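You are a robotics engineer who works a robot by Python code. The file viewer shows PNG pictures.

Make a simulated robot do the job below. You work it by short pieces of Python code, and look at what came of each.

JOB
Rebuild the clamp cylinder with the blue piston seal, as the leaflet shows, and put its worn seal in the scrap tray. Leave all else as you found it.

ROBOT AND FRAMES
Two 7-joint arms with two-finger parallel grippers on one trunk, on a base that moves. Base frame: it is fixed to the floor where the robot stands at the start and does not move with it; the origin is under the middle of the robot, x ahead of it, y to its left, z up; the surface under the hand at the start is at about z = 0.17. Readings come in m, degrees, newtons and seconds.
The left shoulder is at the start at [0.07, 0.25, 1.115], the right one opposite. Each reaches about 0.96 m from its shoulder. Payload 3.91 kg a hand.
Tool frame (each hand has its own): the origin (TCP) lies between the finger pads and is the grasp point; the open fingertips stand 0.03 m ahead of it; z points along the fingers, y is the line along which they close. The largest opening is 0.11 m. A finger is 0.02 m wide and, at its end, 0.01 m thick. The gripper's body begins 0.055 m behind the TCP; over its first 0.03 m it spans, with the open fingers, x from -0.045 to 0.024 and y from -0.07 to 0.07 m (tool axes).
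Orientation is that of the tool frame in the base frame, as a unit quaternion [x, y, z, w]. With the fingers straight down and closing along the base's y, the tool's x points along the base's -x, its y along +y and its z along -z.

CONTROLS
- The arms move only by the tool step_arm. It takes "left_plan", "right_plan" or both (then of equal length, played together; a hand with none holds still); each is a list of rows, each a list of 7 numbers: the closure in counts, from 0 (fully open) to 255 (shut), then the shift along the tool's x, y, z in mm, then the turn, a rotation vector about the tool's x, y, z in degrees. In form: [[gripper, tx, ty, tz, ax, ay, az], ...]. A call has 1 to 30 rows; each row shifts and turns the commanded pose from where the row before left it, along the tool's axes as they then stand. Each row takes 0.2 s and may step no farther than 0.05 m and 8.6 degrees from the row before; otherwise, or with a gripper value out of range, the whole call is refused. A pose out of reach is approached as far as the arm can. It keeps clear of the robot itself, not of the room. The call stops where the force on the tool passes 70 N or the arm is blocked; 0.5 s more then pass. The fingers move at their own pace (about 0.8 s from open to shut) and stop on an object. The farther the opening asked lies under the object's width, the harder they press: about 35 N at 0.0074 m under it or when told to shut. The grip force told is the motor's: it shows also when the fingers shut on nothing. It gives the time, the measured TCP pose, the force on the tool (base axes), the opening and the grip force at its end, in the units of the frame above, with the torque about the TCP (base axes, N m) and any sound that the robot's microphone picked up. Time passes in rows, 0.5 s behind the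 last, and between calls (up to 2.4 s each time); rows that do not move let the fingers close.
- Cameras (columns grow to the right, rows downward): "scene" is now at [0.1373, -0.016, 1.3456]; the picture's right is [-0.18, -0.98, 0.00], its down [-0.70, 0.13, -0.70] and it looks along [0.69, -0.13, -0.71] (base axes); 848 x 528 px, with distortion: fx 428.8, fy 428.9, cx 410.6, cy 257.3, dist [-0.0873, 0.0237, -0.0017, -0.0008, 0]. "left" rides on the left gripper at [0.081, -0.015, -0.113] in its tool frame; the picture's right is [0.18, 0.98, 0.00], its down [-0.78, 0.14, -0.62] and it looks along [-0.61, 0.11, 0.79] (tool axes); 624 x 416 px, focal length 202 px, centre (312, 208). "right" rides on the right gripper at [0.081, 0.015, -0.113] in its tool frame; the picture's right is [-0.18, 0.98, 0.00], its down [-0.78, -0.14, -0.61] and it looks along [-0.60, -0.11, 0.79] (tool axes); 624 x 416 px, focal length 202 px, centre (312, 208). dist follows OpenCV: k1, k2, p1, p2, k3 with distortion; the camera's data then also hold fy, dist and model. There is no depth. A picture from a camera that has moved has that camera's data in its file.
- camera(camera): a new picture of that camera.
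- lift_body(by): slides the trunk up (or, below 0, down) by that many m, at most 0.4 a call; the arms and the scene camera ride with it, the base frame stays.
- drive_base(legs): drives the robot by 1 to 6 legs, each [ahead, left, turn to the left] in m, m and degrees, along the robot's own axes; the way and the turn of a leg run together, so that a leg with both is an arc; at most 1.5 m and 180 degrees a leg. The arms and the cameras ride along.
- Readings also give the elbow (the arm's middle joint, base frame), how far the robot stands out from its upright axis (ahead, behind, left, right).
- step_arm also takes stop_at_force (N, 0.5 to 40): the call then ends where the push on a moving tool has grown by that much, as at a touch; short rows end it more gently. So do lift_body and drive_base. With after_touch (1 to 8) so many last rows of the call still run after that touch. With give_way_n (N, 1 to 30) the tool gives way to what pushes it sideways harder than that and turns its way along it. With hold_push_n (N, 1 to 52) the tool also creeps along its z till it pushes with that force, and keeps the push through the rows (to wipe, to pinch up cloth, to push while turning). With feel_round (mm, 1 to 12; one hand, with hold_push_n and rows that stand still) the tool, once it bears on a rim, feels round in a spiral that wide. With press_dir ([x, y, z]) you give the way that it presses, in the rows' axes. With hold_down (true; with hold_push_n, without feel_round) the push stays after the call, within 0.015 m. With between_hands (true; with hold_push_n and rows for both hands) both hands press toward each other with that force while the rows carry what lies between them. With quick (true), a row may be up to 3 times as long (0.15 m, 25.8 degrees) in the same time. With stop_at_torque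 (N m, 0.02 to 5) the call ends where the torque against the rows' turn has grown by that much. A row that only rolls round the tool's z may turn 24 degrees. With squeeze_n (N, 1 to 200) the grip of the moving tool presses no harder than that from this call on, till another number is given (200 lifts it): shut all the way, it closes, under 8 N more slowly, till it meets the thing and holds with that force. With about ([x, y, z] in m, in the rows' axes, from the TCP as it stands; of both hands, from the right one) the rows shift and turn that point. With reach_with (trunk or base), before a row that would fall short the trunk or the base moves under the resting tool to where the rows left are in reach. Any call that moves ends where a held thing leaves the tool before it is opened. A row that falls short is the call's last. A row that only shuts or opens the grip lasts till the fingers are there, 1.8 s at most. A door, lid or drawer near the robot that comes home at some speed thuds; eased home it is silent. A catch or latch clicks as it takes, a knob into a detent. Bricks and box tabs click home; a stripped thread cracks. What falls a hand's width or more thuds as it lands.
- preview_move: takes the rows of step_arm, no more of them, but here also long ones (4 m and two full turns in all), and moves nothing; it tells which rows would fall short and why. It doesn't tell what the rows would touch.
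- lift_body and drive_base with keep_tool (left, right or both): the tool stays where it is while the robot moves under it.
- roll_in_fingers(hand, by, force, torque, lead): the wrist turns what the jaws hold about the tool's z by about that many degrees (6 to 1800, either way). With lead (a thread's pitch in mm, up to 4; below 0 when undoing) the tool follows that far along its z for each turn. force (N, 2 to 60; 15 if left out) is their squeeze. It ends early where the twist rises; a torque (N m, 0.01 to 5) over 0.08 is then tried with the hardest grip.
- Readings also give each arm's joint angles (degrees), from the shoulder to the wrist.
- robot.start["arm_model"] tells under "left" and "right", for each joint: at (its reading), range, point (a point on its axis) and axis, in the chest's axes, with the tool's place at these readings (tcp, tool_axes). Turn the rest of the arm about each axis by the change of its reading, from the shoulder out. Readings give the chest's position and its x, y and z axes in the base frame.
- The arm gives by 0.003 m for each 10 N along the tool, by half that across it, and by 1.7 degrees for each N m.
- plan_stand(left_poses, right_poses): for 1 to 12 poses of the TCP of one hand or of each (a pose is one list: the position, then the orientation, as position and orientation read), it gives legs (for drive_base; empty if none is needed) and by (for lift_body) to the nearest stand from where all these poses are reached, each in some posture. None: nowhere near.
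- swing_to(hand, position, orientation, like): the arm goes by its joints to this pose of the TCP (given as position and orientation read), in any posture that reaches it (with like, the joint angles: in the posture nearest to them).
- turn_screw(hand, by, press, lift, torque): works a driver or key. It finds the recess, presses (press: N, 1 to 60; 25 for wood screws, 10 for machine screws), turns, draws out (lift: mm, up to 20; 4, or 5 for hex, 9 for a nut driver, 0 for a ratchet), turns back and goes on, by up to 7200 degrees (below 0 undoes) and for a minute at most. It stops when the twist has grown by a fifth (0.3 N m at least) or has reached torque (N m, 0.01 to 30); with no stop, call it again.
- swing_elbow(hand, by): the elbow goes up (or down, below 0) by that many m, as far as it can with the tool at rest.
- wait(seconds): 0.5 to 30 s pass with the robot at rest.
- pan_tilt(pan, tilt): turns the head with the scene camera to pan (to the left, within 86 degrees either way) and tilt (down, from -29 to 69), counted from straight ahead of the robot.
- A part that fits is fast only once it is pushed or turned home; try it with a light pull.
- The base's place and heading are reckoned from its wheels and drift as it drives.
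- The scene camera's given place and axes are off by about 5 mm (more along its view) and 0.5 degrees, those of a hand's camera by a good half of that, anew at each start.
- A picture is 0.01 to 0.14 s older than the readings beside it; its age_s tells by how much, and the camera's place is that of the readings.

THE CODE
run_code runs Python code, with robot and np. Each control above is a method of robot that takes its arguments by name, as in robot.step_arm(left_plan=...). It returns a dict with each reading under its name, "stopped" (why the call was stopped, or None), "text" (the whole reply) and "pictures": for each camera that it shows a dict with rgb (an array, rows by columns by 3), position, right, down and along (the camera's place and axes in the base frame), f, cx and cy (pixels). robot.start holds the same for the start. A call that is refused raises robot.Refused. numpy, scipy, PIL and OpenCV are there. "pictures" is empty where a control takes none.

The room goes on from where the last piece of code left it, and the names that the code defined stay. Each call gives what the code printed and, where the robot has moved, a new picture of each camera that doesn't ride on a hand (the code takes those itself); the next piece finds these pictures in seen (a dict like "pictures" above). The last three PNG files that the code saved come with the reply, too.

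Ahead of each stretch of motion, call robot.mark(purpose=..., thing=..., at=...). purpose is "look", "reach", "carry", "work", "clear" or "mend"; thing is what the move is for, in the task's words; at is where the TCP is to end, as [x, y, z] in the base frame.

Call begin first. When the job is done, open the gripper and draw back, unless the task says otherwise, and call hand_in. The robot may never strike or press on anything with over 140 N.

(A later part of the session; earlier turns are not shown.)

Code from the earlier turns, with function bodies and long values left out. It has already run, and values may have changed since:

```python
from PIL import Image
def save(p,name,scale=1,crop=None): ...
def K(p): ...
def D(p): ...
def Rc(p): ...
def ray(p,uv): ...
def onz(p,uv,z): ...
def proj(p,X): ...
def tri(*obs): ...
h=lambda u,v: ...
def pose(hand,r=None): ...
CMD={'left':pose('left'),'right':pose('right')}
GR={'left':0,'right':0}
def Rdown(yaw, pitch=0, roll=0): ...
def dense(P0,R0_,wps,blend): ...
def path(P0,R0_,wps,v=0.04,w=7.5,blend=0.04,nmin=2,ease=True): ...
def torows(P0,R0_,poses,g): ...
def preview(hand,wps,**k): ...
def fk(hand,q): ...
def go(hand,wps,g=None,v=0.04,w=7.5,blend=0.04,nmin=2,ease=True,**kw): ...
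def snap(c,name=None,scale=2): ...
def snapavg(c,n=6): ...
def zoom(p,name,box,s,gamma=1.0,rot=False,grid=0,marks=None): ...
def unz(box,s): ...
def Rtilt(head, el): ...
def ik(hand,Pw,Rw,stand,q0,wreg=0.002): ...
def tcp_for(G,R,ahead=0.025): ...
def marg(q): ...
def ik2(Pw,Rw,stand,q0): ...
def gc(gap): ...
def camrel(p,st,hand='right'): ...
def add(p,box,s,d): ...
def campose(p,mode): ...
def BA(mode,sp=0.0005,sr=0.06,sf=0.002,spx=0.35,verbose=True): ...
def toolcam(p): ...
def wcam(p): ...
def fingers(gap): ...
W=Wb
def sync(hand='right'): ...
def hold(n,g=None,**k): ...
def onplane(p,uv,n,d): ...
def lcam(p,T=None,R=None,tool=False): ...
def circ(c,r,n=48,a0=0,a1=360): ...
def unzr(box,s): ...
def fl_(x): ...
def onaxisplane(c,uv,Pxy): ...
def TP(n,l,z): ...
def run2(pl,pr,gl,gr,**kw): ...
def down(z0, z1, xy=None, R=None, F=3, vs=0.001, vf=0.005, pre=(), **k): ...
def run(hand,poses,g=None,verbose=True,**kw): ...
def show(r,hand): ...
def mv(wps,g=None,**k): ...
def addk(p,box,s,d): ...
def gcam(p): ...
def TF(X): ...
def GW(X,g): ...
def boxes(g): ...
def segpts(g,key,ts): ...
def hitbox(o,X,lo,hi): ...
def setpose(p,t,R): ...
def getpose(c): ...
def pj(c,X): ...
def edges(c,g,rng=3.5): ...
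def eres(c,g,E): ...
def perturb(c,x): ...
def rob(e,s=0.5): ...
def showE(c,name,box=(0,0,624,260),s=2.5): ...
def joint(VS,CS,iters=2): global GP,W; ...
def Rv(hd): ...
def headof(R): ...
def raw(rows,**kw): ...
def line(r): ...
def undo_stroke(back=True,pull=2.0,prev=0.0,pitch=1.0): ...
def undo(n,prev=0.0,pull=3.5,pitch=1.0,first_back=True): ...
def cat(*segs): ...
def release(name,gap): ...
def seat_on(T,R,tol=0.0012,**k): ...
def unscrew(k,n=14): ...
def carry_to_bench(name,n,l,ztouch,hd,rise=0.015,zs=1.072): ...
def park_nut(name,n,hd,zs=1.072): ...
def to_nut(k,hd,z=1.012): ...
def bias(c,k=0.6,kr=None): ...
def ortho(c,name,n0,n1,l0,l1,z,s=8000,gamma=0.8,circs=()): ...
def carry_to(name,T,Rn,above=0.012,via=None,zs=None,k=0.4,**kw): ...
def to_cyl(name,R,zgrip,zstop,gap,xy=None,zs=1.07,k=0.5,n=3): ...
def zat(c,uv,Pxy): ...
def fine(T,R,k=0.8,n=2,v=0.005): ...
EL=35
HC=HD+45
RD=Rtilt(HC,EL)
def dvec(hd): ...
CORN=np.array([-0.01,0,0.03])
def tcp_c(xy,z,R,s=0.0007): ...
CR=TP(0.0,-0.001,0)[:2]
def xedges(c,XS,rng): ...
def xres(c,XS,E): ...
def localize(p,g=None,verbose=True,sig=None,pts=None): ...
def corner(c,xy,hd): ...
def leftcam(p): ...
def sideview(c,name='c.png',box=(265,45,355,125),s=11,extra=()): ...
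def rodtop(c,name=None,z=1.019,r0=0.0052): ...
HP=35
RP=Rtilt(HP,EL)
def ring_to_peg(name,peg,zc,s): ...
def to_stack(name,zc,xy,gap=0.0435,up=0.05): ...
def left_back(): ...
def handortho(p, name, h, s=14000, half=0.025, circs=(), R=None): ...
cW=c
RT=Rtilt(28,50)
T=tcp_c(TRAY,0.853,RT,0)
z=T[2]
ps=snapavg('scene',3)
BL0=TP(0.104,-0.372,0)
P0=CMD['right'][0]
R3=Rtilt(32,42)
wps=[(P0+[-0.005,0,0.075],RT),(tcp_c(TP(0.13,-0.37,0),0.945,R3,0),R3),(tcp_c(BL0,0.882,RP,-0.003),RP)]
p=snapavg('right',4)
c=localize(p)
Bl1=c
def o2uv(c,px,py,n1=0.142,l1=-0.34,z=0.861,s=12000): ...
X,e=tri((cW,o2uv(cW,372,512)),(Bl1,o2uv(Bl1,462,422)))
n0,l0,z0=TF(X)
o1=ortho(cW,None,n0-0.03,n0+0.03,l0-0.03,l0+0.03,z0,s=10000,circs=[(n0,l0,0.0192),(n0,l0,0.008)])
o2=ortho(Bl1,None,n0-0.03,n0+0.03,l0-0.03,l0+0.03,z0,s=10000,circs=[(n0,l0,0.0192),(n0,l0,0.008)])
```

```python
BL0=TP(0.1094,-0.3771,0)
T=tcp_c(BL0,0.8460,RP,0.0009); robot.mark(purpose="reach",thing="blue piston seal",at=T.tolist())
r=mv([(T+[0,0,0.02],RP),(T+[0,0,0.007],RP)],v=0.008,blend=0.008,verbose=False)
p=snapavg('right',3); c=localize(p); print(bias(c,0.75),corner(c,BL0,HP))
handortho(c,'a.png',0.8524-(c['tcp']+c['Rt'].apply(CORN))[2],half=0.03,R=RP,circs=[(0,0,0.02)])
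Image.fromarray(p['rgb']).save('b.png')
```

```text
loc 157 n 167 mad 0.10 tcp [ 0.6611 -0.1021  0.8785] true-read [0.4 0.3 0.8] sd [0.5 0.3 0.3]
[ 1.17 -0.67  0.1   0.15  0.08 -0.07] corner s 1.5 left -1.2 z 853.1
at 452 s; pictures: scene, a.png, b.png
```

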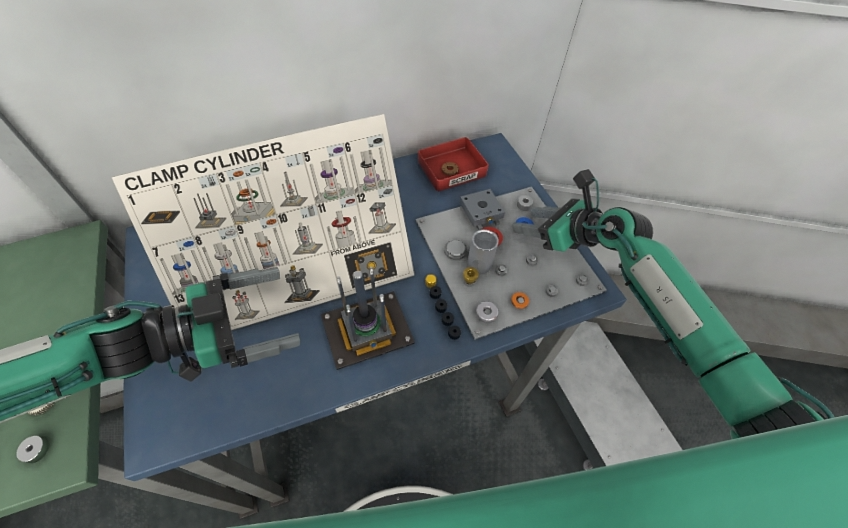

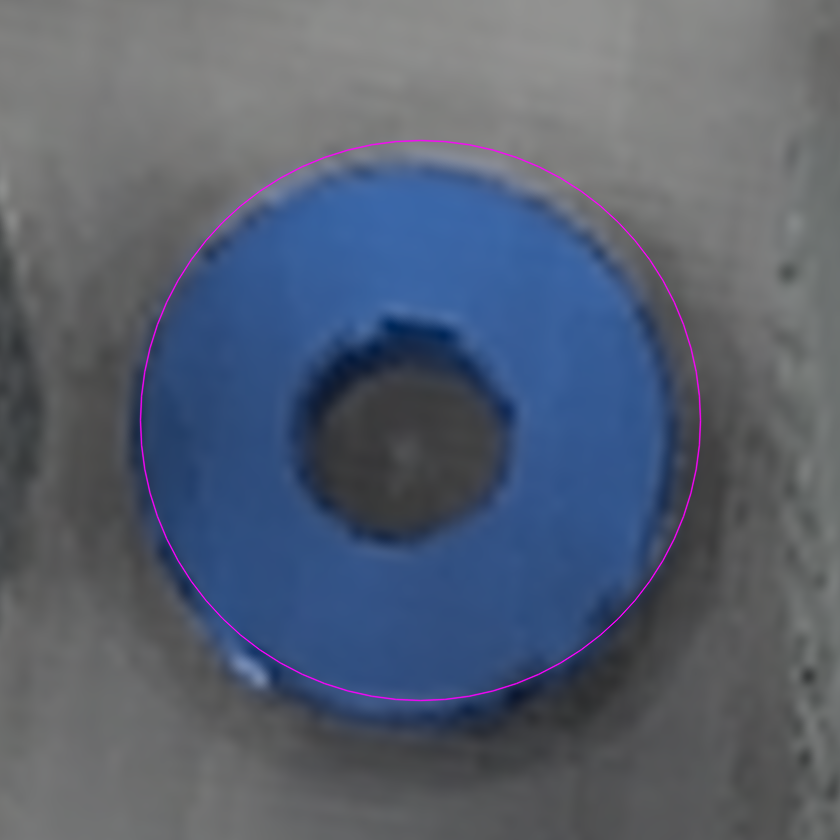

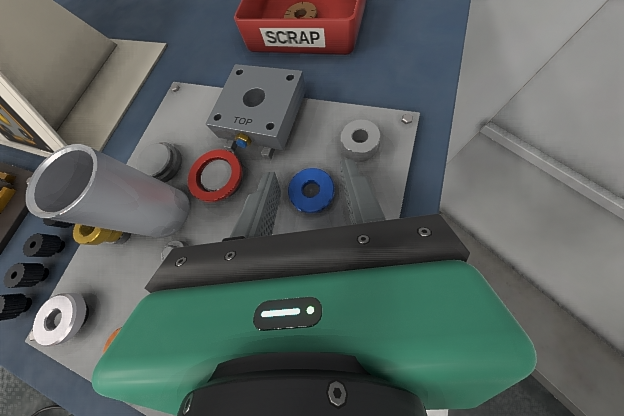

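```python
r=mv([(T,RP)],v=0.002,stop_at_force=3)
p=snapavg('right',3); c=localize(p); print(corner(c,BL0,HP)); Bl2=c
zc=(c['tcp']+c['Rt'].apply(CORN))[2]
handortho(c,'a.png',0.8524-zc,half=0.03,R=RP,circs=[(-0.001,0,0.0195)])
if not r['stopped'] and abs(zc-0.846)<0.0009:
    r=hold(1,g=255,squeeze_n=16)
    p=snapavg('right',4); c=localize(p); print(corner(c,BL0,HP)); Bl3=c
    handortho(c,'b.png',0.8524-zc,half=0.03,R=RP,circs=[(-0.001,0,0.0195)])
```

```text
t 453.5 stopped False | pos [ 0.6592 -0.1007  0.872 ] head 34.7 el 34.9 | F [0.5, -0.6, 0.3] T [-0.04, -0.01, -0.01] gap 0.0501 grip 0.3 | J [  11   35  -15   85 -111   41  -41] chest z 1.3268
   meas-cmd mm [-0.7  0.8  0.6] deg [ 0.07 -0.04 -0.32]
loc 158 n 144 mad 0.14 tcp [ 0.6588 -0.1012  0.8716] true-read [-0.4 -0.5 -0.4] sd [0.5 0.3 0.3]
corner s 0.1 left 0.8 z 846.2
t 454.7 stopped False | pos [ 0.6593 -0.1007  0.872 ] head 35.3 el 34.9 | F [0.6, -0.7, 3.5] T [0.02, -0.02, 0.01] gap 0.0383 grip 13.4 | J [  11   35  -15   85 -110   42  -42] chest z 1.3268
   meas-cmd mm [-0.6  0.8  0.6] deg [ 0.03 -0.11  0.3 ]
loc 159 n 145 mad 0.12 tcp [ 0.6591 -0.1012  0.8715] true-read [-0.2 -0.5 -0.5] sd [0.5 0.3 0.3]
corner s 0.4 left 0.8 z 846.1
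at 455 s; pictures: scene, a.png, b.png
```

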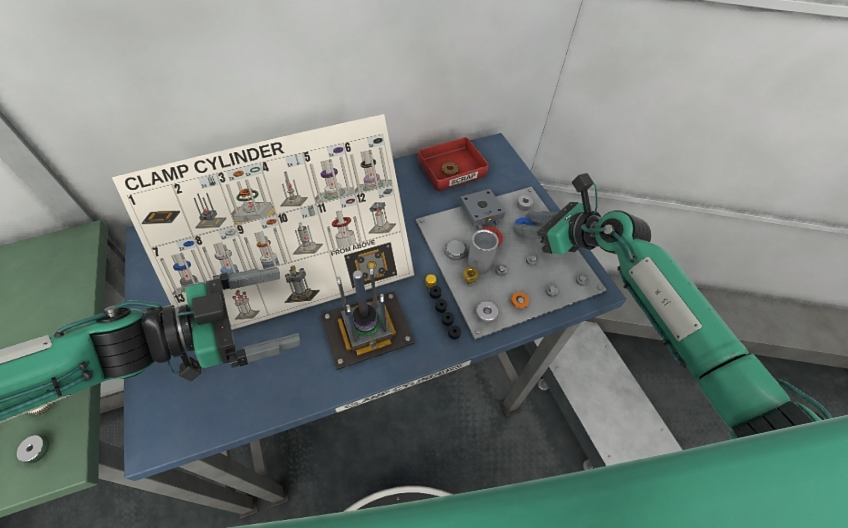

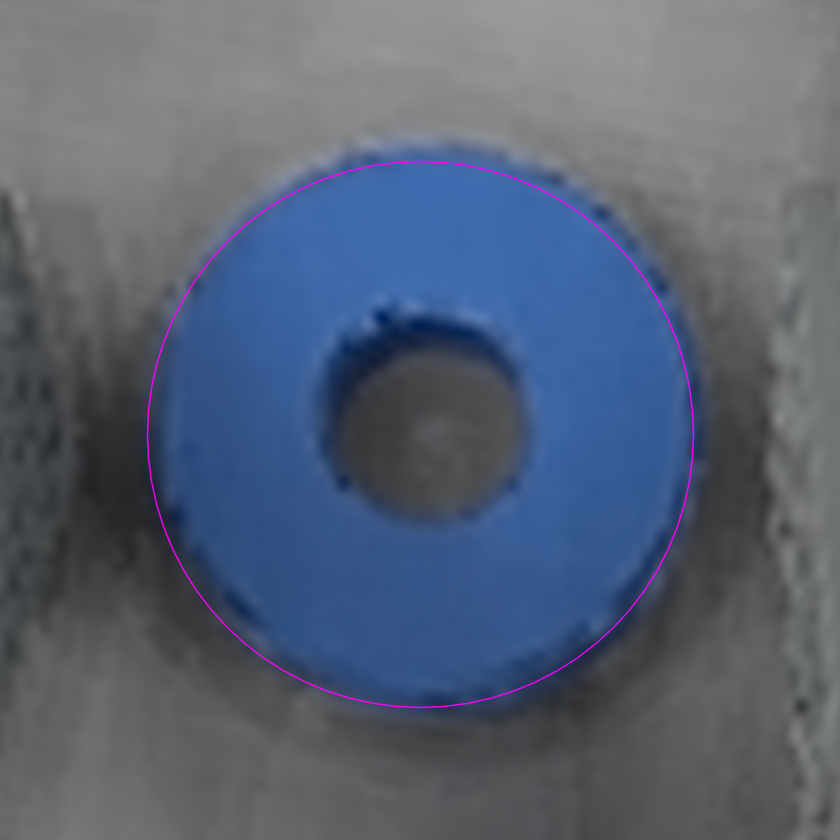

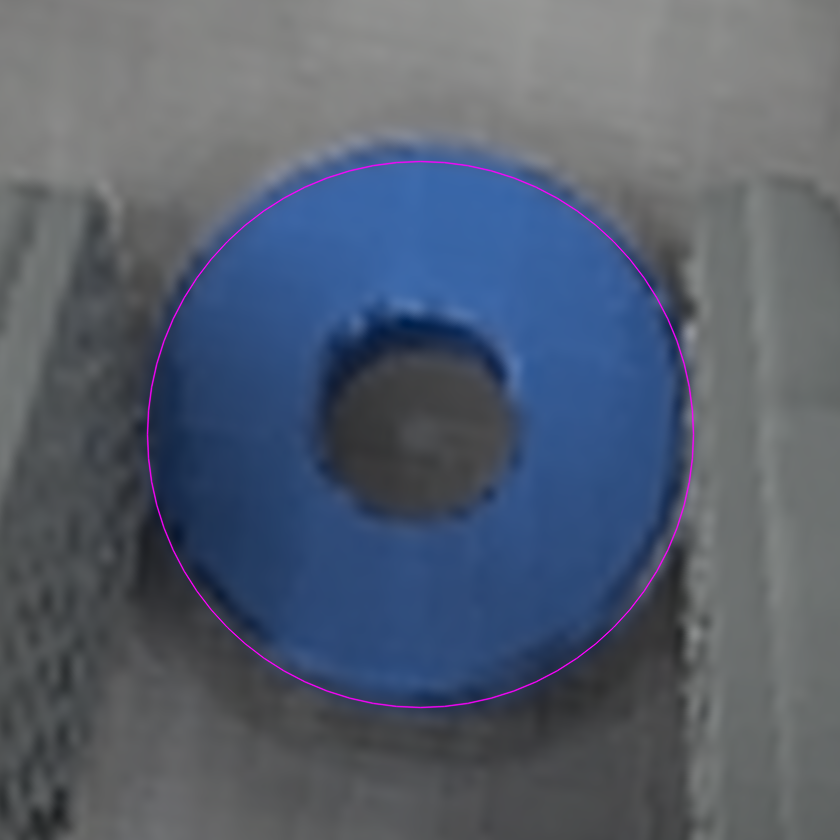

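```python
def over_rod(name,s,zc=1.036,via=None,zfin=0.9005):
    robot.mark(purpose="carry",thing=name,at=tcp_c(CR,zfin,RD,s).tolist()); P0,R0_=CMD['right']; n0,l0,_=TF(P0+R0_.apply(CORN))
    R1=Rtilt(46,EL)
    wps=[(np.r_[P0[:2],max(P0[2]+0.07,0.97)],R0_)]+(via or [])+[(tcp_c(TP(-0.005,-0.075,0),zc+0.014,RD,s),RD),(tcp_c(CR,zc+0.004,RD,s),RD)]
    r=mv(wps,v=0.035,blend=[0.05]*(len(wps)-2)+[0.03])
    p=snapavg('right',4); c=localize(p); print(bias(c,0.35),corner(c,CR,HC)); return c
R1=Rtilt(44,EL)
c=over_rod('blue piston seal',0.0,via=[(tcp_c(TP(0.04,-0.25,0),1.03,R1,0),R1)])
c=fine(tcp_c(CR,1.028,RD,0.0),RD,k=0.0,n=4,v=0.004); print(corner(c,CR,HC)); Bl4=c
zc=(c['tcp']+c['Rt'].apply(CORN))[2]
o1=handortho(c,None,0.0063,half=0.025,circs=[(0,0,0.0195),(0,0,0.0075)]); o2=handortho(c,None,1.019-zc,half=0.025,circs=[(0,0,0.0052)])
Image.fromarray(np.hstack([o1,o2])).save('a.png')
cl=sideview(c,box=(255,130,345,210))
```

```text
t 459.3 stopped False | pos [0.4772 0.2371 1.0652] head 57.3 el 34.8 | F [-0.1, 0.1, -0.6] T [0.0, 0.0, 0.0] gap 0.0382 grip 17.6 | J [  17   20  -37  130 -145   71   -2] chest z 1.3256
   meas-cmd mm [-1.4 -0.7 -0.2] deg [ 0.16 -0.14  0.18]
loc 160 n 61 mad 0.08 tcp [0.4755 0.2378 1.0648] true-read [-1.7  0.7 -0.4] sd [0.7 0.7 1. ]
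[-3.03 -0.   -0.55  0.19 -0.03  0.23] corner s -1.6 left 2.7 z 1039.5
true-target mm/deg [-1.85 -0.39 -1.04  0.17 -0.03  0.18]
corner s -1.3 left 1.4 z 1027.0
left shift [-0.46  0.16]
at 461 s; pictures: scene, a.png, c.png
```

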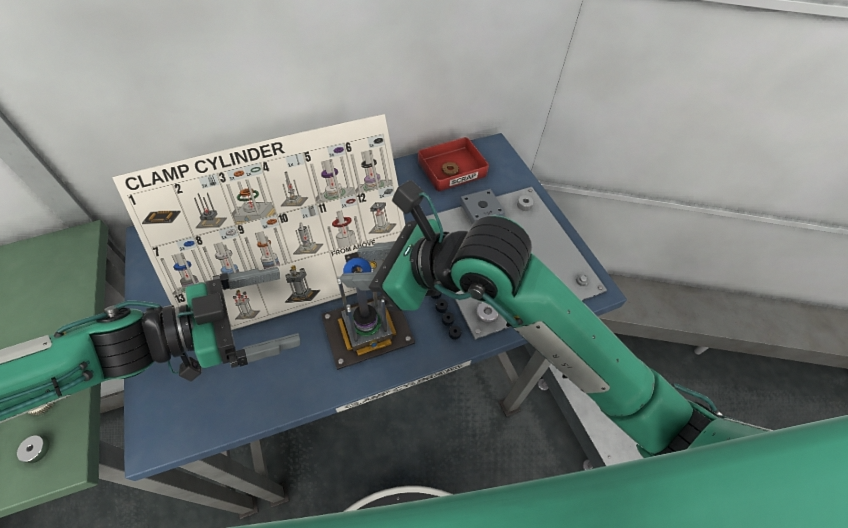

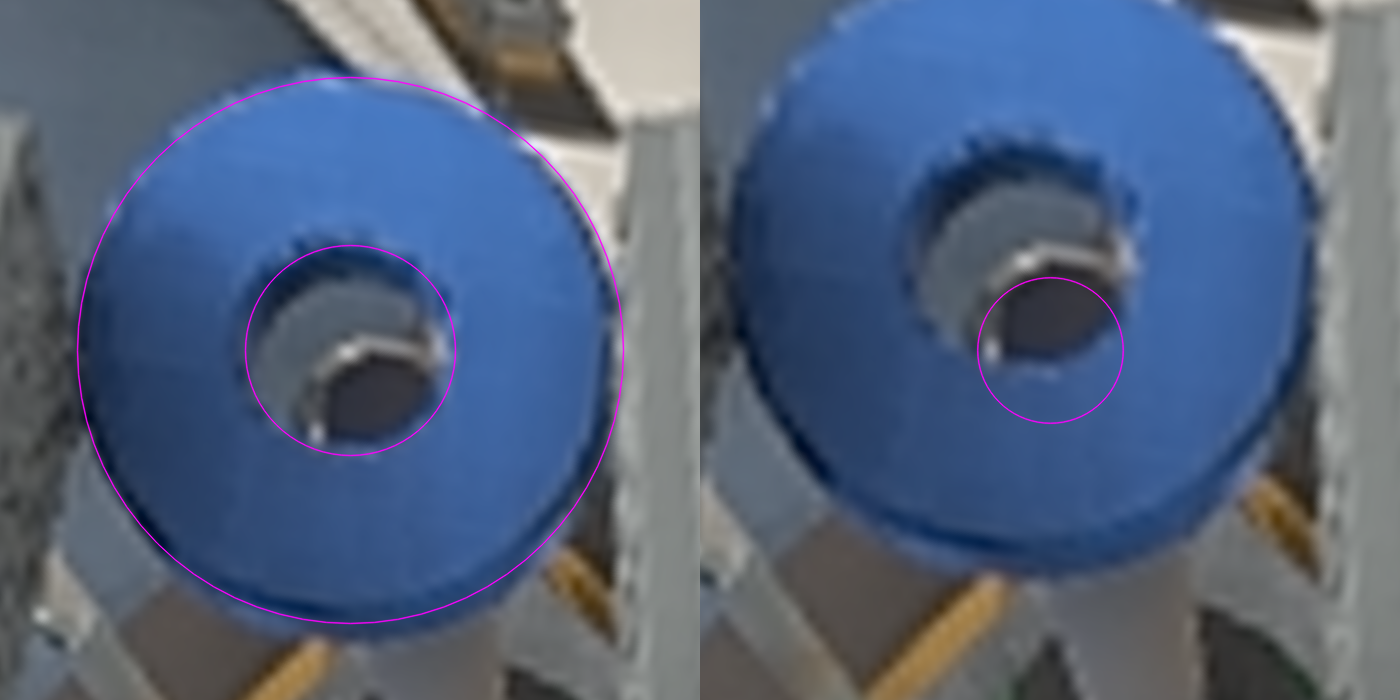

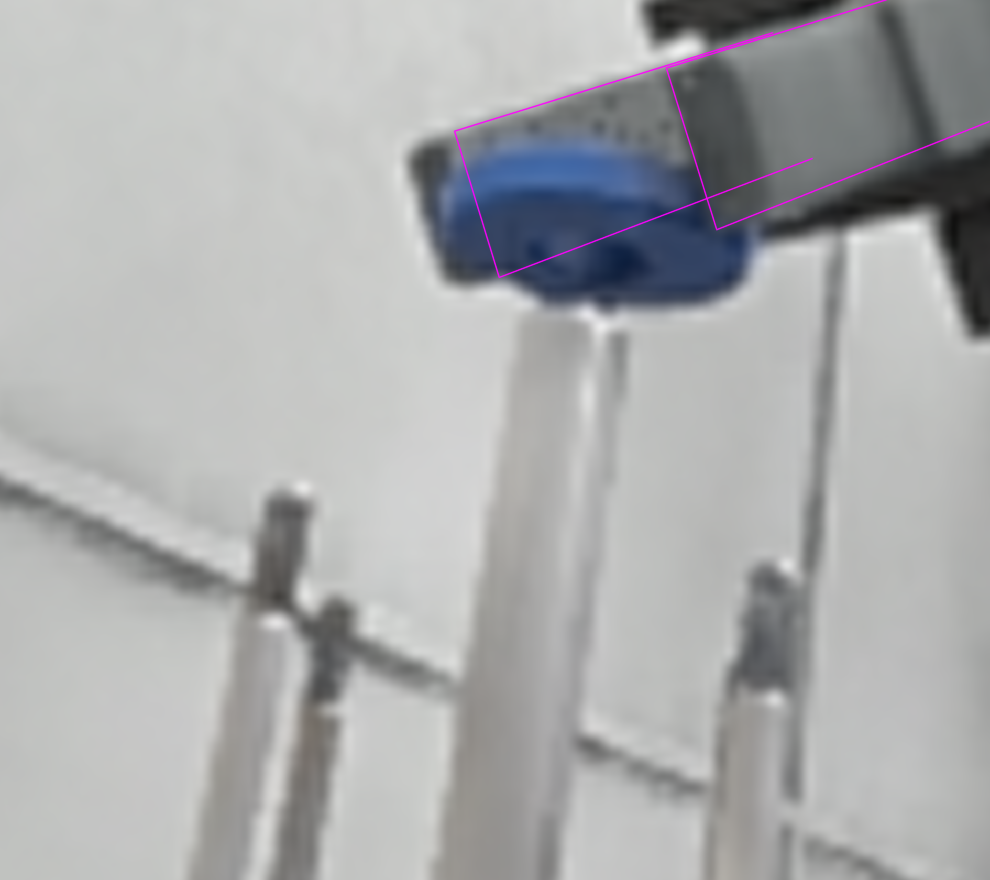

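```python
print(bias(c,1.0))
lf=np.array([-dvec(HC)[1],dvec(HC)[0],0]); T=tcp_c(CR,1.0245,RD,-0.0003)-0.0003*lf
r=down(T[2]-0.001,tcp_c(CR,1.009,RD)[2],xy=T,R=RD,F=3,vs=0.0015,vf=0.002,pre=[(T+[0,0,0.001],RD)])
p=snapavg('right',4); c=localize(p); print(corner(c,CR,HC))
zc=(c['tcp']+c['Rt'].apply(CORN))[2]
o1=handortho(c,None,0.0063,half=0.025,circs=[(0,0,0.0195),(0,0,0.0075)]); o2=handortho(c,None,1.019-zc,half=0.025,circs=[(0,0,0.0052)])
Image.fromarray(np.hstack([o1,o2])).save('a.png')
cl=sideview(c,box=(255,130,345,210))
```

```text
[-1.85 -0.39 -1.04  0.17 -0.03  0.18]
t 463.5 stopped False | pos [0.4792 0.2376 1.0328] head 56.7 el 35.3 | F [-0.5, 0.8, 0.5] T [-0.01, 0.0, -0.02] gap 0.0382 grip 17.0 | J [  14   21  -38  127 -146   67   -4] chest z 1.3256
   meas-cmd mm [ 0.5  0.2 -1.6] deg [-0.45 -0.06 -0.37]
loc 163 n 98 mad 0.11 tcp [0.4784 0.237  1.0327] true-read [-0.8 -0.6 -0.1] sd [0.6 0.6 0.8]
corner s -1.0 left -0.5 z 1007.1
left shift [-0.36  0.02]
at 464 s; pictures: scene, a.png, c.png
```

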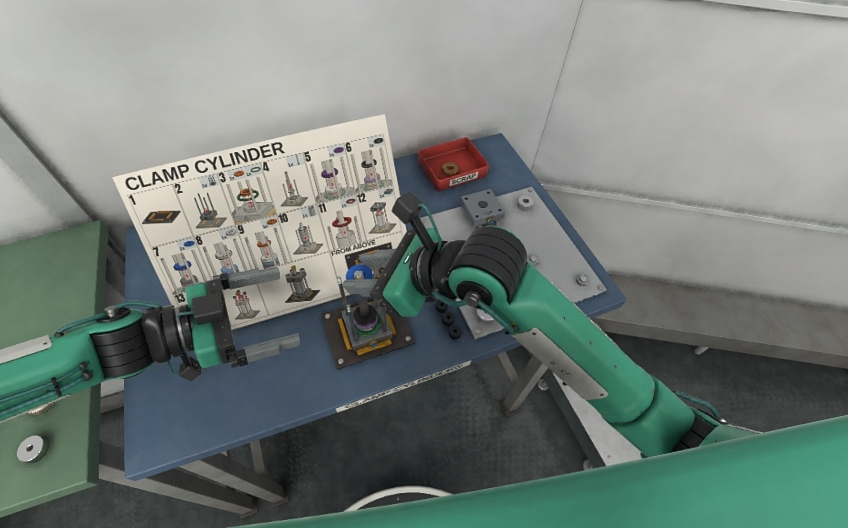

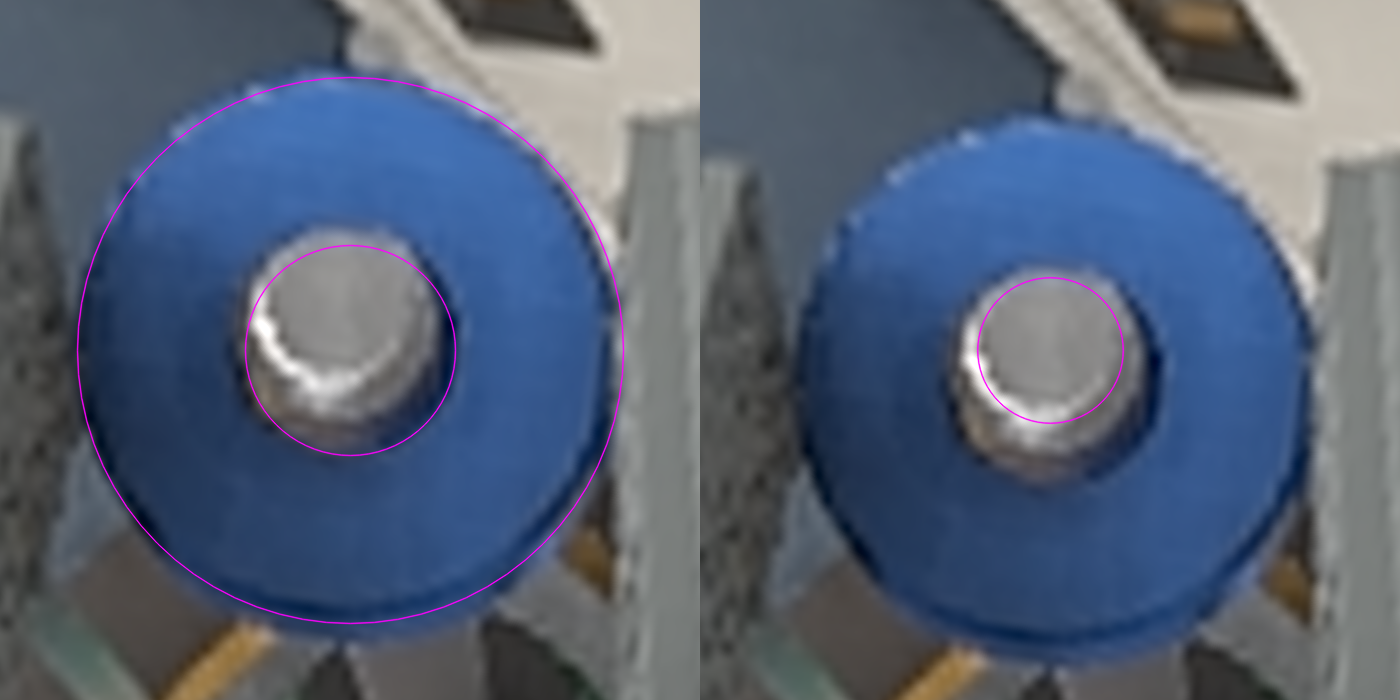

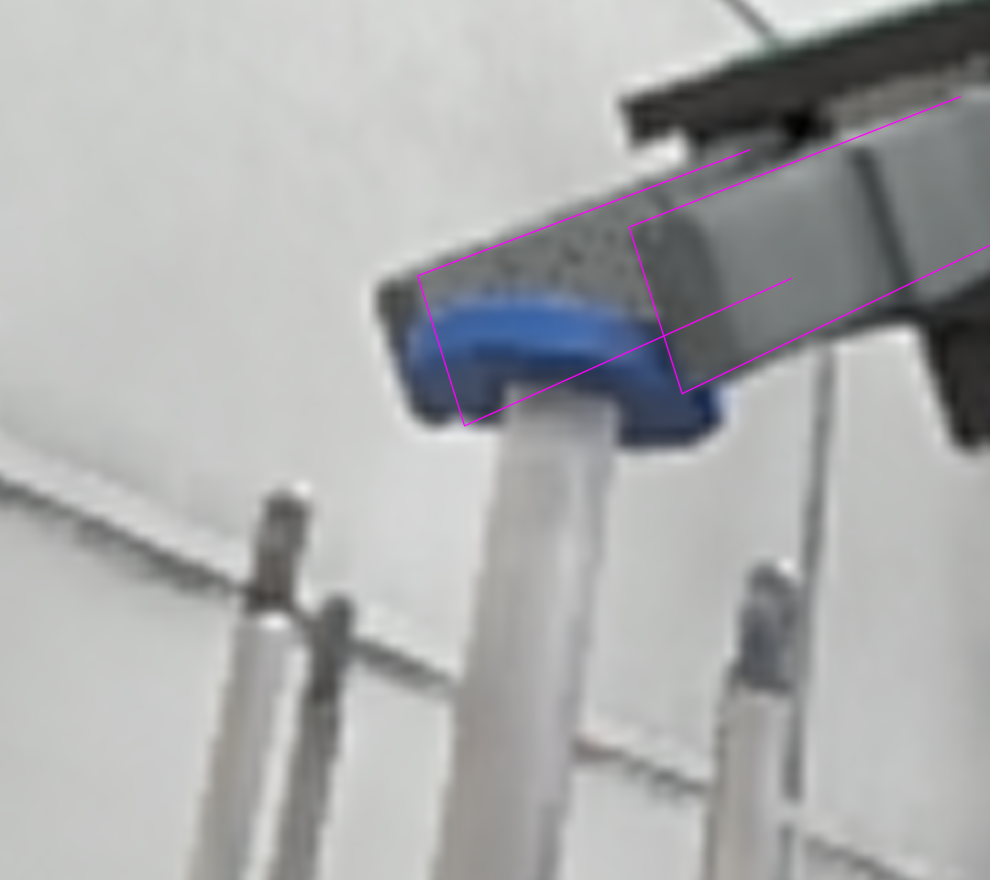

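```python
print(bias(c,0.6))
T=tcp_c(CR,0.9007,RD,-0.0002)-0.0002*lf
r=down(T[2]+0.006,T[2]-0.003,xy=T,R=RD,F=4,vs=0.0015,vf=0.005)
p=snapavg('right',4); c=localize(p); print(corner(c,CR,HC))
handortho(c,'a.png',0.0063,half=0.03,circs=[(0,0,0.0195),(0,0,0.0075)])
cl=sideview(c)
```

```text
[-0.3  -0.39 -1.72 -0.47  0.05 -0.35]
t 469.5 stopped False | pos [0.4806 0.2377 0.9253] head 57.5 el 35.0 | F [-0.2, 0.1, 0.7] T [-0.01, 0.02, -0.01] gap 0.0382 grip 16.8 | J [   8   23  -41  116 -146   51  -13] chest z 1.3256
   meas-cmd mm [2.  0.2 2.2] deg [0.06 0.15 0.39]
loc 165 n 113 mad 0.08 tcp [0.48   0.2377 0.9252] true-read [-0.6 -0.  -0.1] sd [0.4 0.4 0.4]
corner s 0.6 left -1.0 z 899.8
left shift [-0.25  0.22]
at 470 s; pictures: scene, a.png, c.png
```

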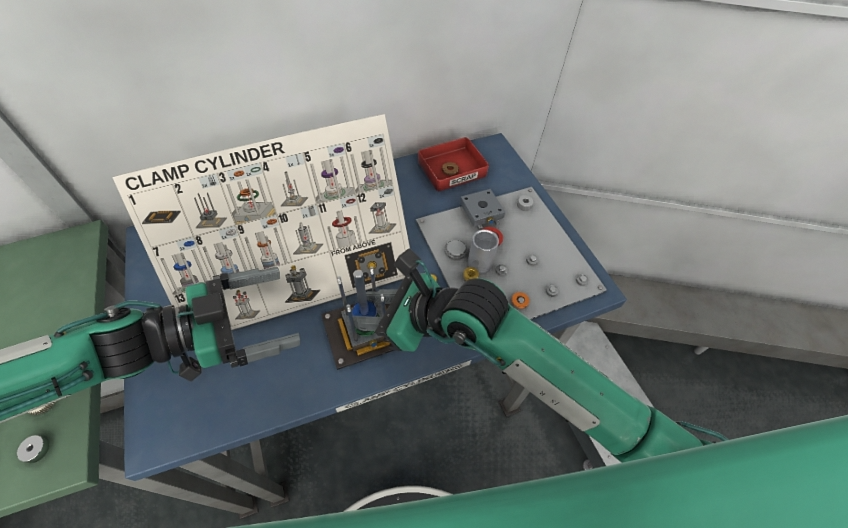

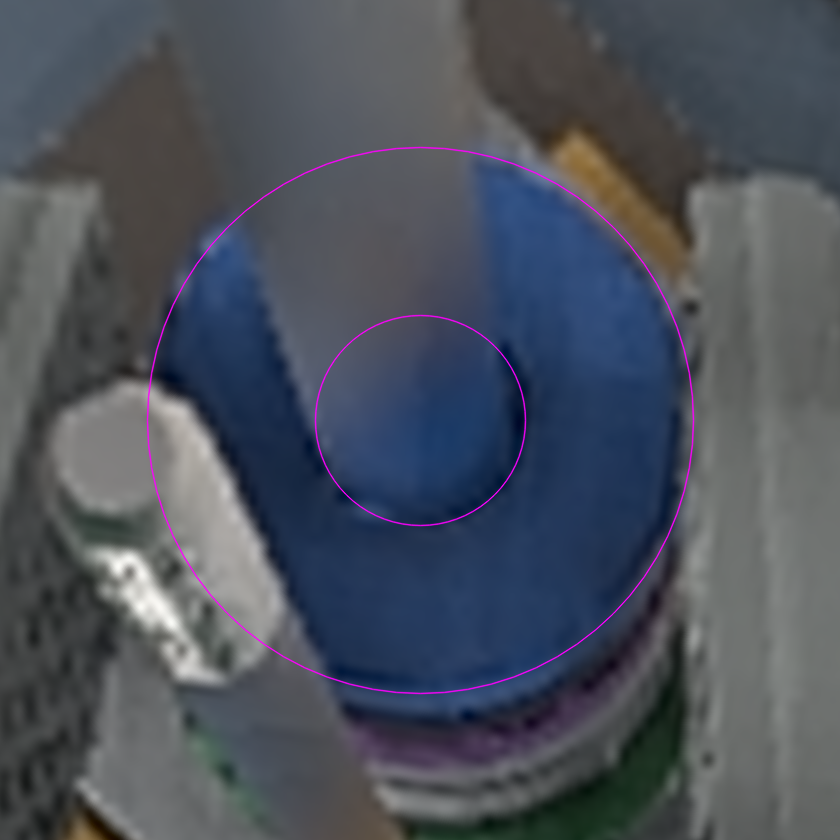

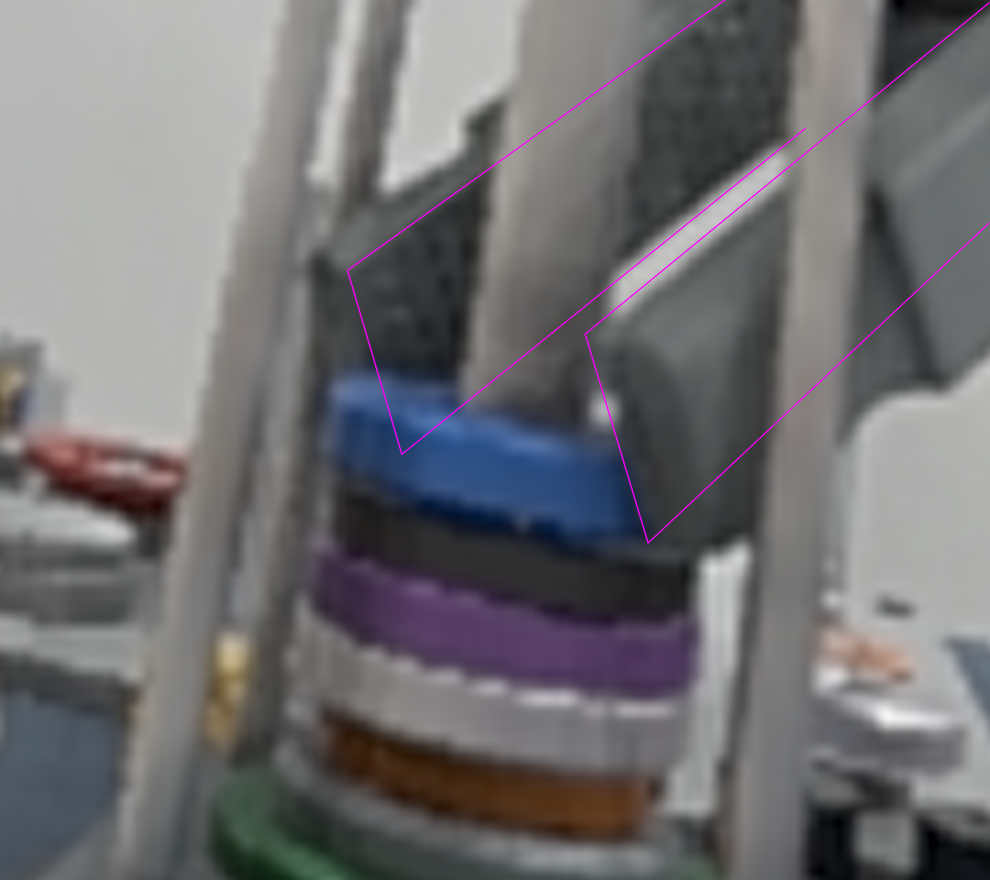

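```python
robot.mark(purpose="clear",thing="blue piston seal",at=tcp_c(CR,0.91,RD,-0.06).tolist())
P0,R0_=CMD['right']
r=run('right',[(P0+0.0007*lf,R0_)],g=gc(0.0435))
p=snapavg('right',4); c=localize(p); print(corner(c,CR,HC))
handortho(c,'a.png',0.0063,half=0.03,circs=[(0,0,0.0195),(0,0,0.0075)])
cl=sideview(c)
```

```text
t 470.3 stopped False | pos [0.48   0.2376 0.9248] head 57.3 el 35.1 | F [-0.9, -0.4, 0.2] T [0.0, 0.0, 0.01] gap 0.0431 grip 0.1 | J [   7   23  -41  116 -146   51  -13] chest z 1.3256
   meas-cmd mm [ 2.  -0.3  1.7] deg [-0.1   0.12  0.16]
loc 167 n 110 mad 0.11 tcp [0.4798 0.2383 0.924 ] true-read [-0.2  0.7 -0.8] sd [0.4 0.4 0.4]
corner s 1.0 left -0.5 z 898.6
left shift [-0.14  0.  ]
at 470 s; pictures: scene, a.png, c.png
```

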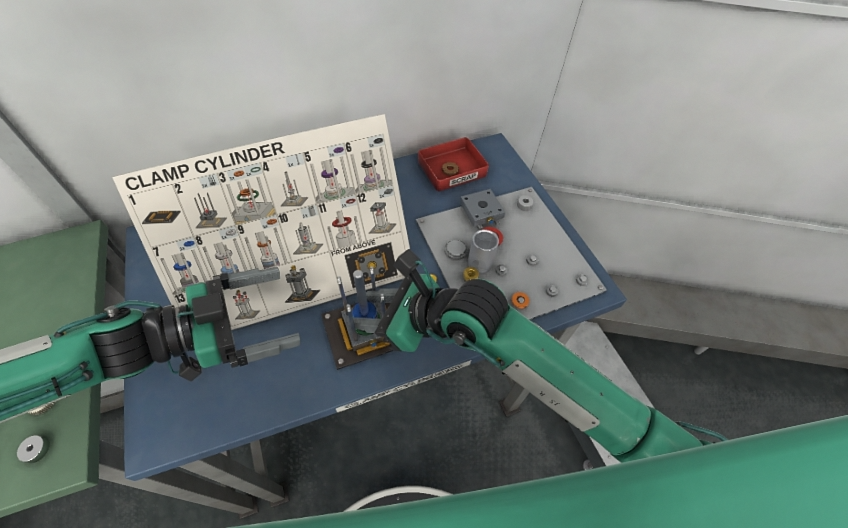

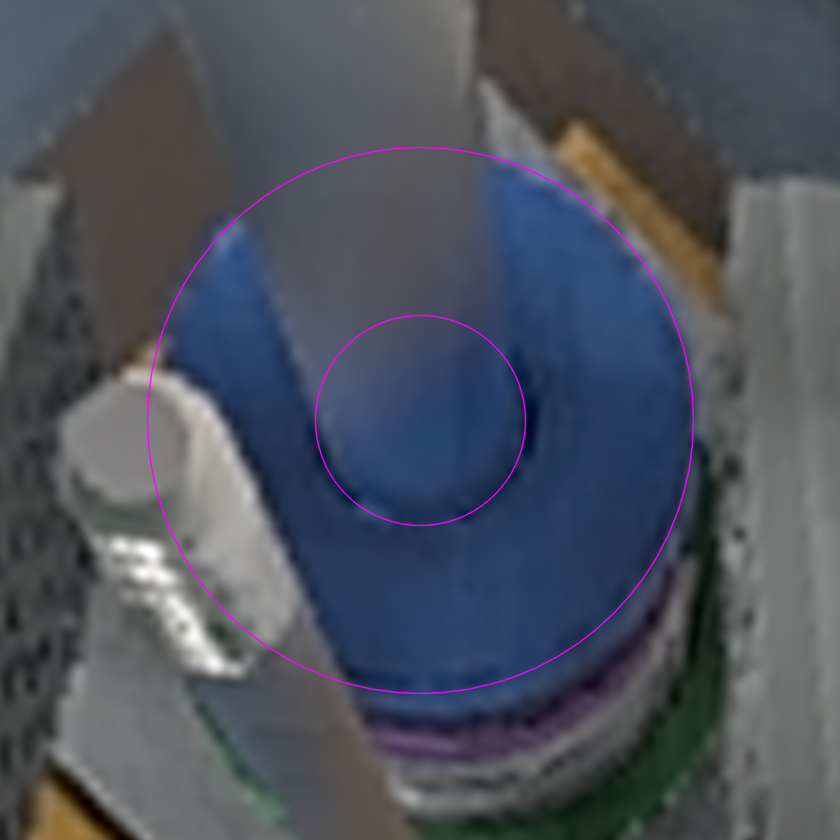

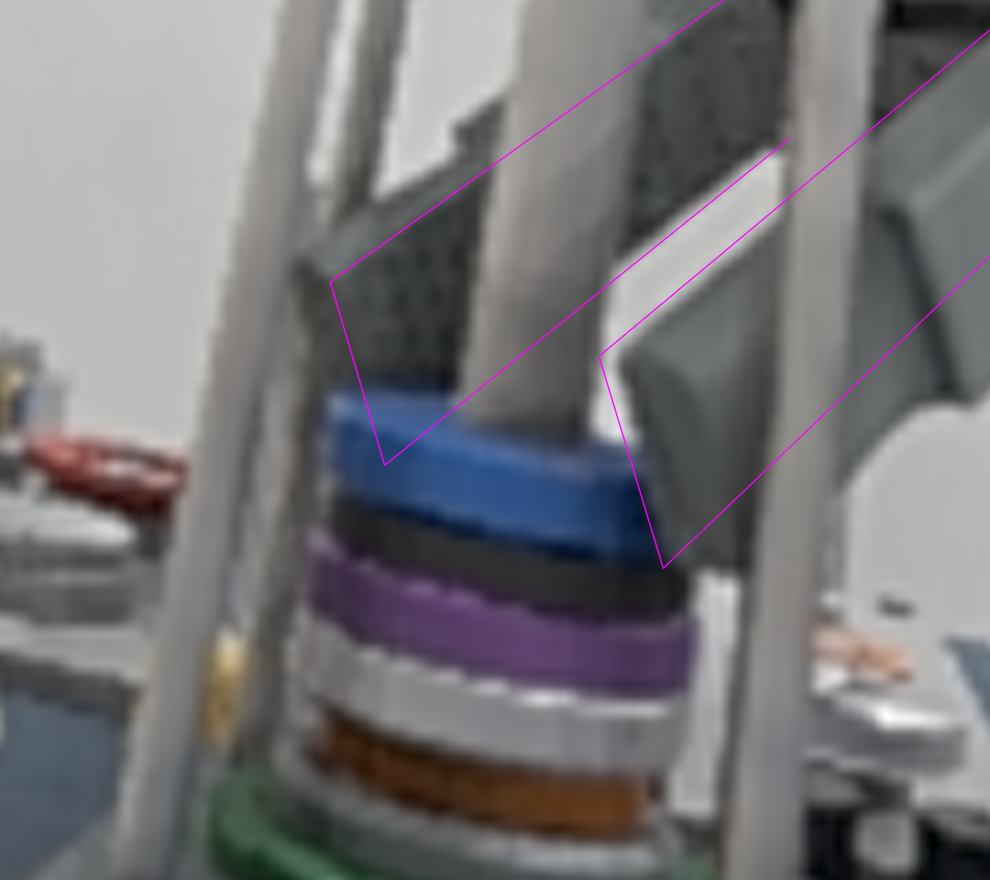

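```python
def stack_to_peg(name,peg,zc,gap,s=0.0008,zabove=0.012):
    P0,R0_=CMD['right']; d=dvec(HC); d=np.r_[d[:2],0]; T=tcp_c(W[peg],zc,RP,s)
    wps=[(P0-0.025*d+[0,0,0.003],RD),(P0-0.075*d+[0,0,0.015],RD),(T+[0,0,0.05],RP),(T+[0,0,zabove],RP)]
    ps=path(P0,R0_,wps,v=0.025,blend=[0.01,0.03,0.03])
    gs=[GR['right'] if (P0-P_)@d<0.045 else gc(gap) for P_,_ in ps]
    i=next(k for k,(P_,_) in enumerate(ps) if (P0-P_)@d>=0.045)
    robot.mark(purpose="reach",thing=name,at=T.tolist())
    r=run('right',ps,gs); p=snapavg('right',4); c=localize(p); print(bias(c,0.4),corner(c,W[peg],HP)); return c,T
print(bias(c,0.5))
c,T=stack_to_peg('grey washer','p1',0.8548,0.047)
zc=(c['tcp']+c['Rt'].apply(CORN))[2]
n0,l0,_=TF(W['p1'])
ortho(c,'a.png',n0-0.03,n0+0.03,l0-0.03,l0+0.03,0.8613,s=14000,circs=[(n0,l0,0.0185),(n0,l0,0.008)])
cl=sideview(c)
```

```text
[1.72 0.44 0.93 0.01 0.26 0.19]
t 473.9 stopped False | pos [0.4719 0.0269 0.8927] head 34.8 el 34.7 | F [1.0, -0.4, 0.2] T [-0.01, -0.04, -0.02] gap 0.0471 grip 0.0 | J [ -14   37  -19  120 -147   36   -5] chest z 1.3273
   meas-cmd mm [ 2.  -0.2  0.5] deg [ 0.1  -0.3  -0.22]
loc 169 n 283 mad 0.19 tcp [0.4717 0.0269 0.8938] true-read [-0.2 -0.   1.1] sd [0.5 0.3 0.3]
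[ 1.87 -0.26  1.6   0.24 -0.12 -0.25] corner s 2.3 left -1.3 z 868.5
left shift [ 0.28 -0.01]
at 474 s; pictures: scene, a.png, c.png
```

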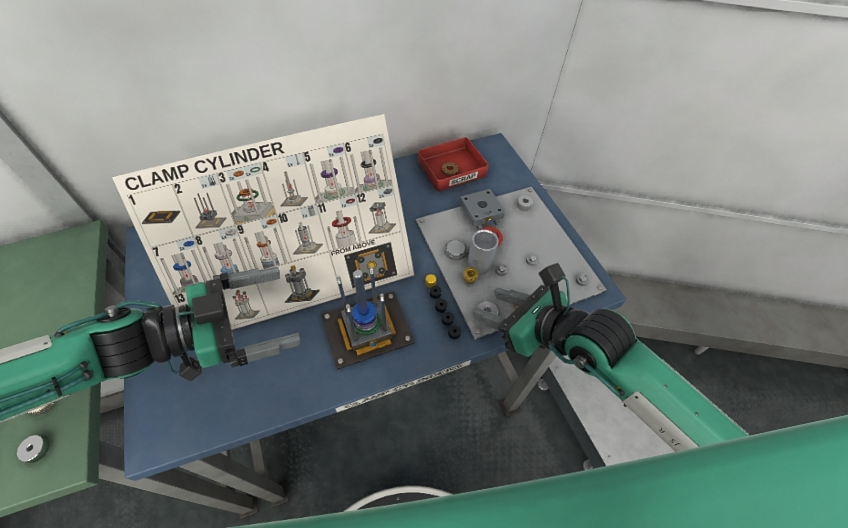

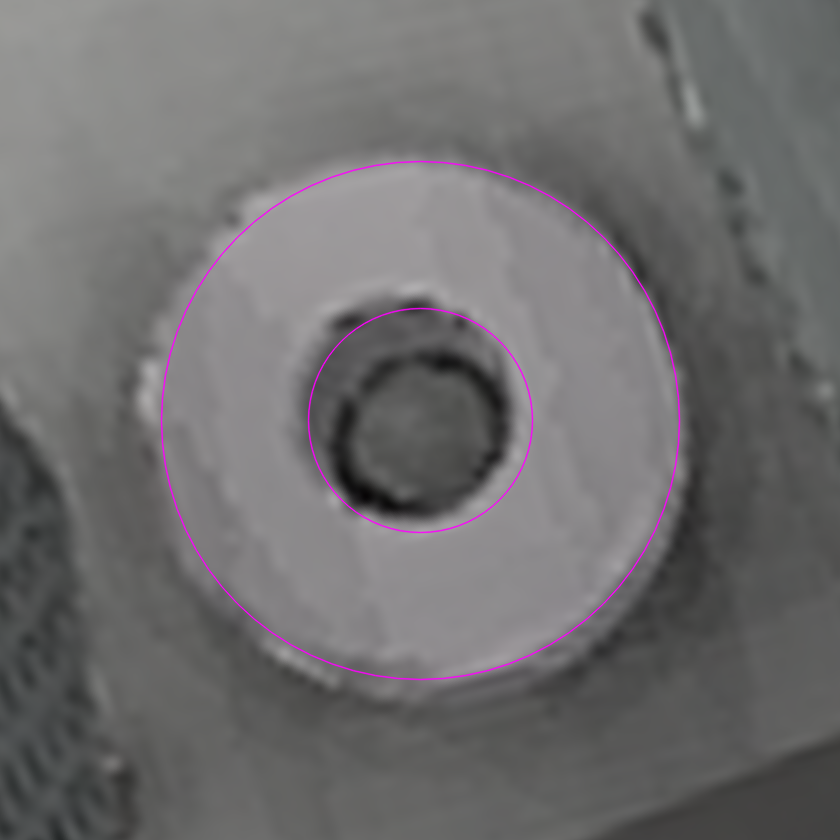

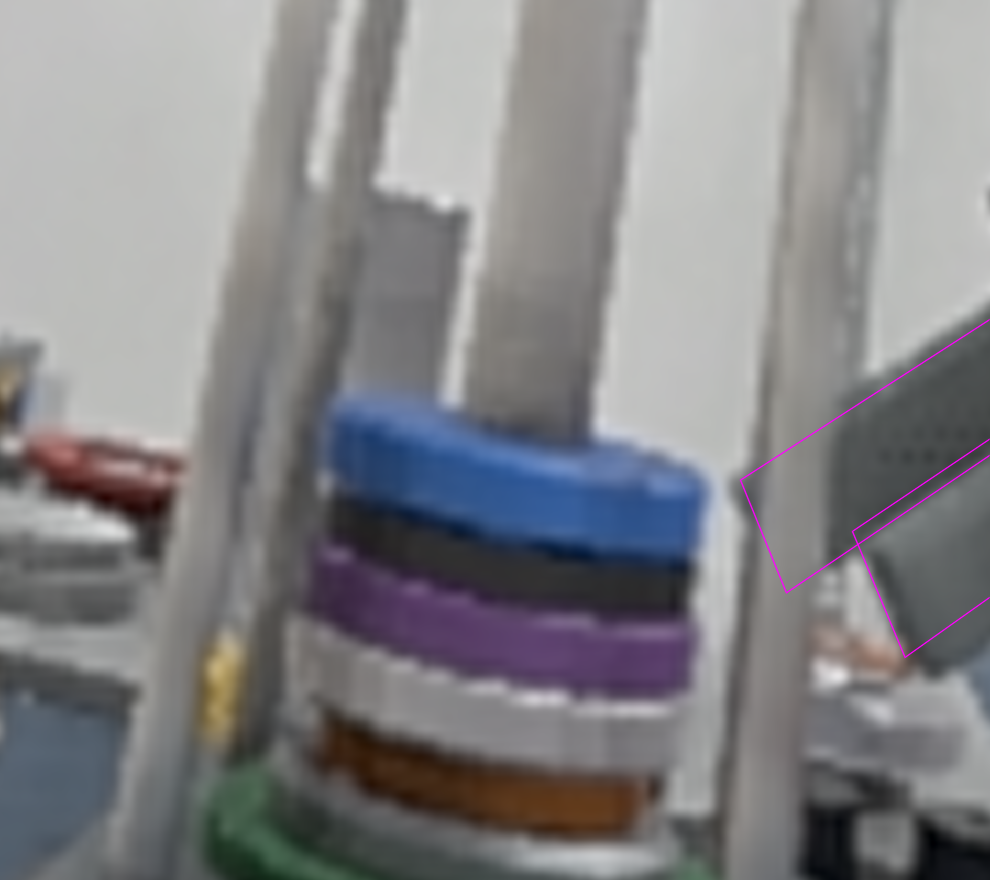

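```python
WS=TP(n0+0.0008,l0+0.0006,0); T=tcp_c(WS,0.8546,RP,0.0008)
r=mv([(T+[0,0,0.006],RP),(T,RP)],v=0.003,blend=0.003,stop_at_force=4)
p=snapavg('right',4); c=localize(p); print(corner(c,WS,HP))
zc=(c['tcp']+c['Rt'].apply(CORN))[2]
handortho(c,'a.png',0.8613-zc,half=0.03,R=RP,circs=[(-0.001,0,0.0185)])
```

```text
t 475.7 stopped False | pos [0.4702 0.0265 0.8802] head 34.8 el 34.7 | F [1.6, -0.3, -0.2] T [0.01, 0.04, 0.05] gap 0.0471 grip 0.0 | J [ -14   37  -20  118 -147   35   -6] chest z 1.3273
   meas-cmd mm [-0.3 -1.4  0.2] deg [ 0.1  -0.3  -0.22]
loc 171 n 240 mad 0.16 tcp [0.4701 0.0259 0.882 ] true-read [-0.1 -0.6  1.8] sd [0.5 0.3 0.5]
corner s -0.6 left -1.5 z 856.7
at 476 s; pictures: scene, a.png
```

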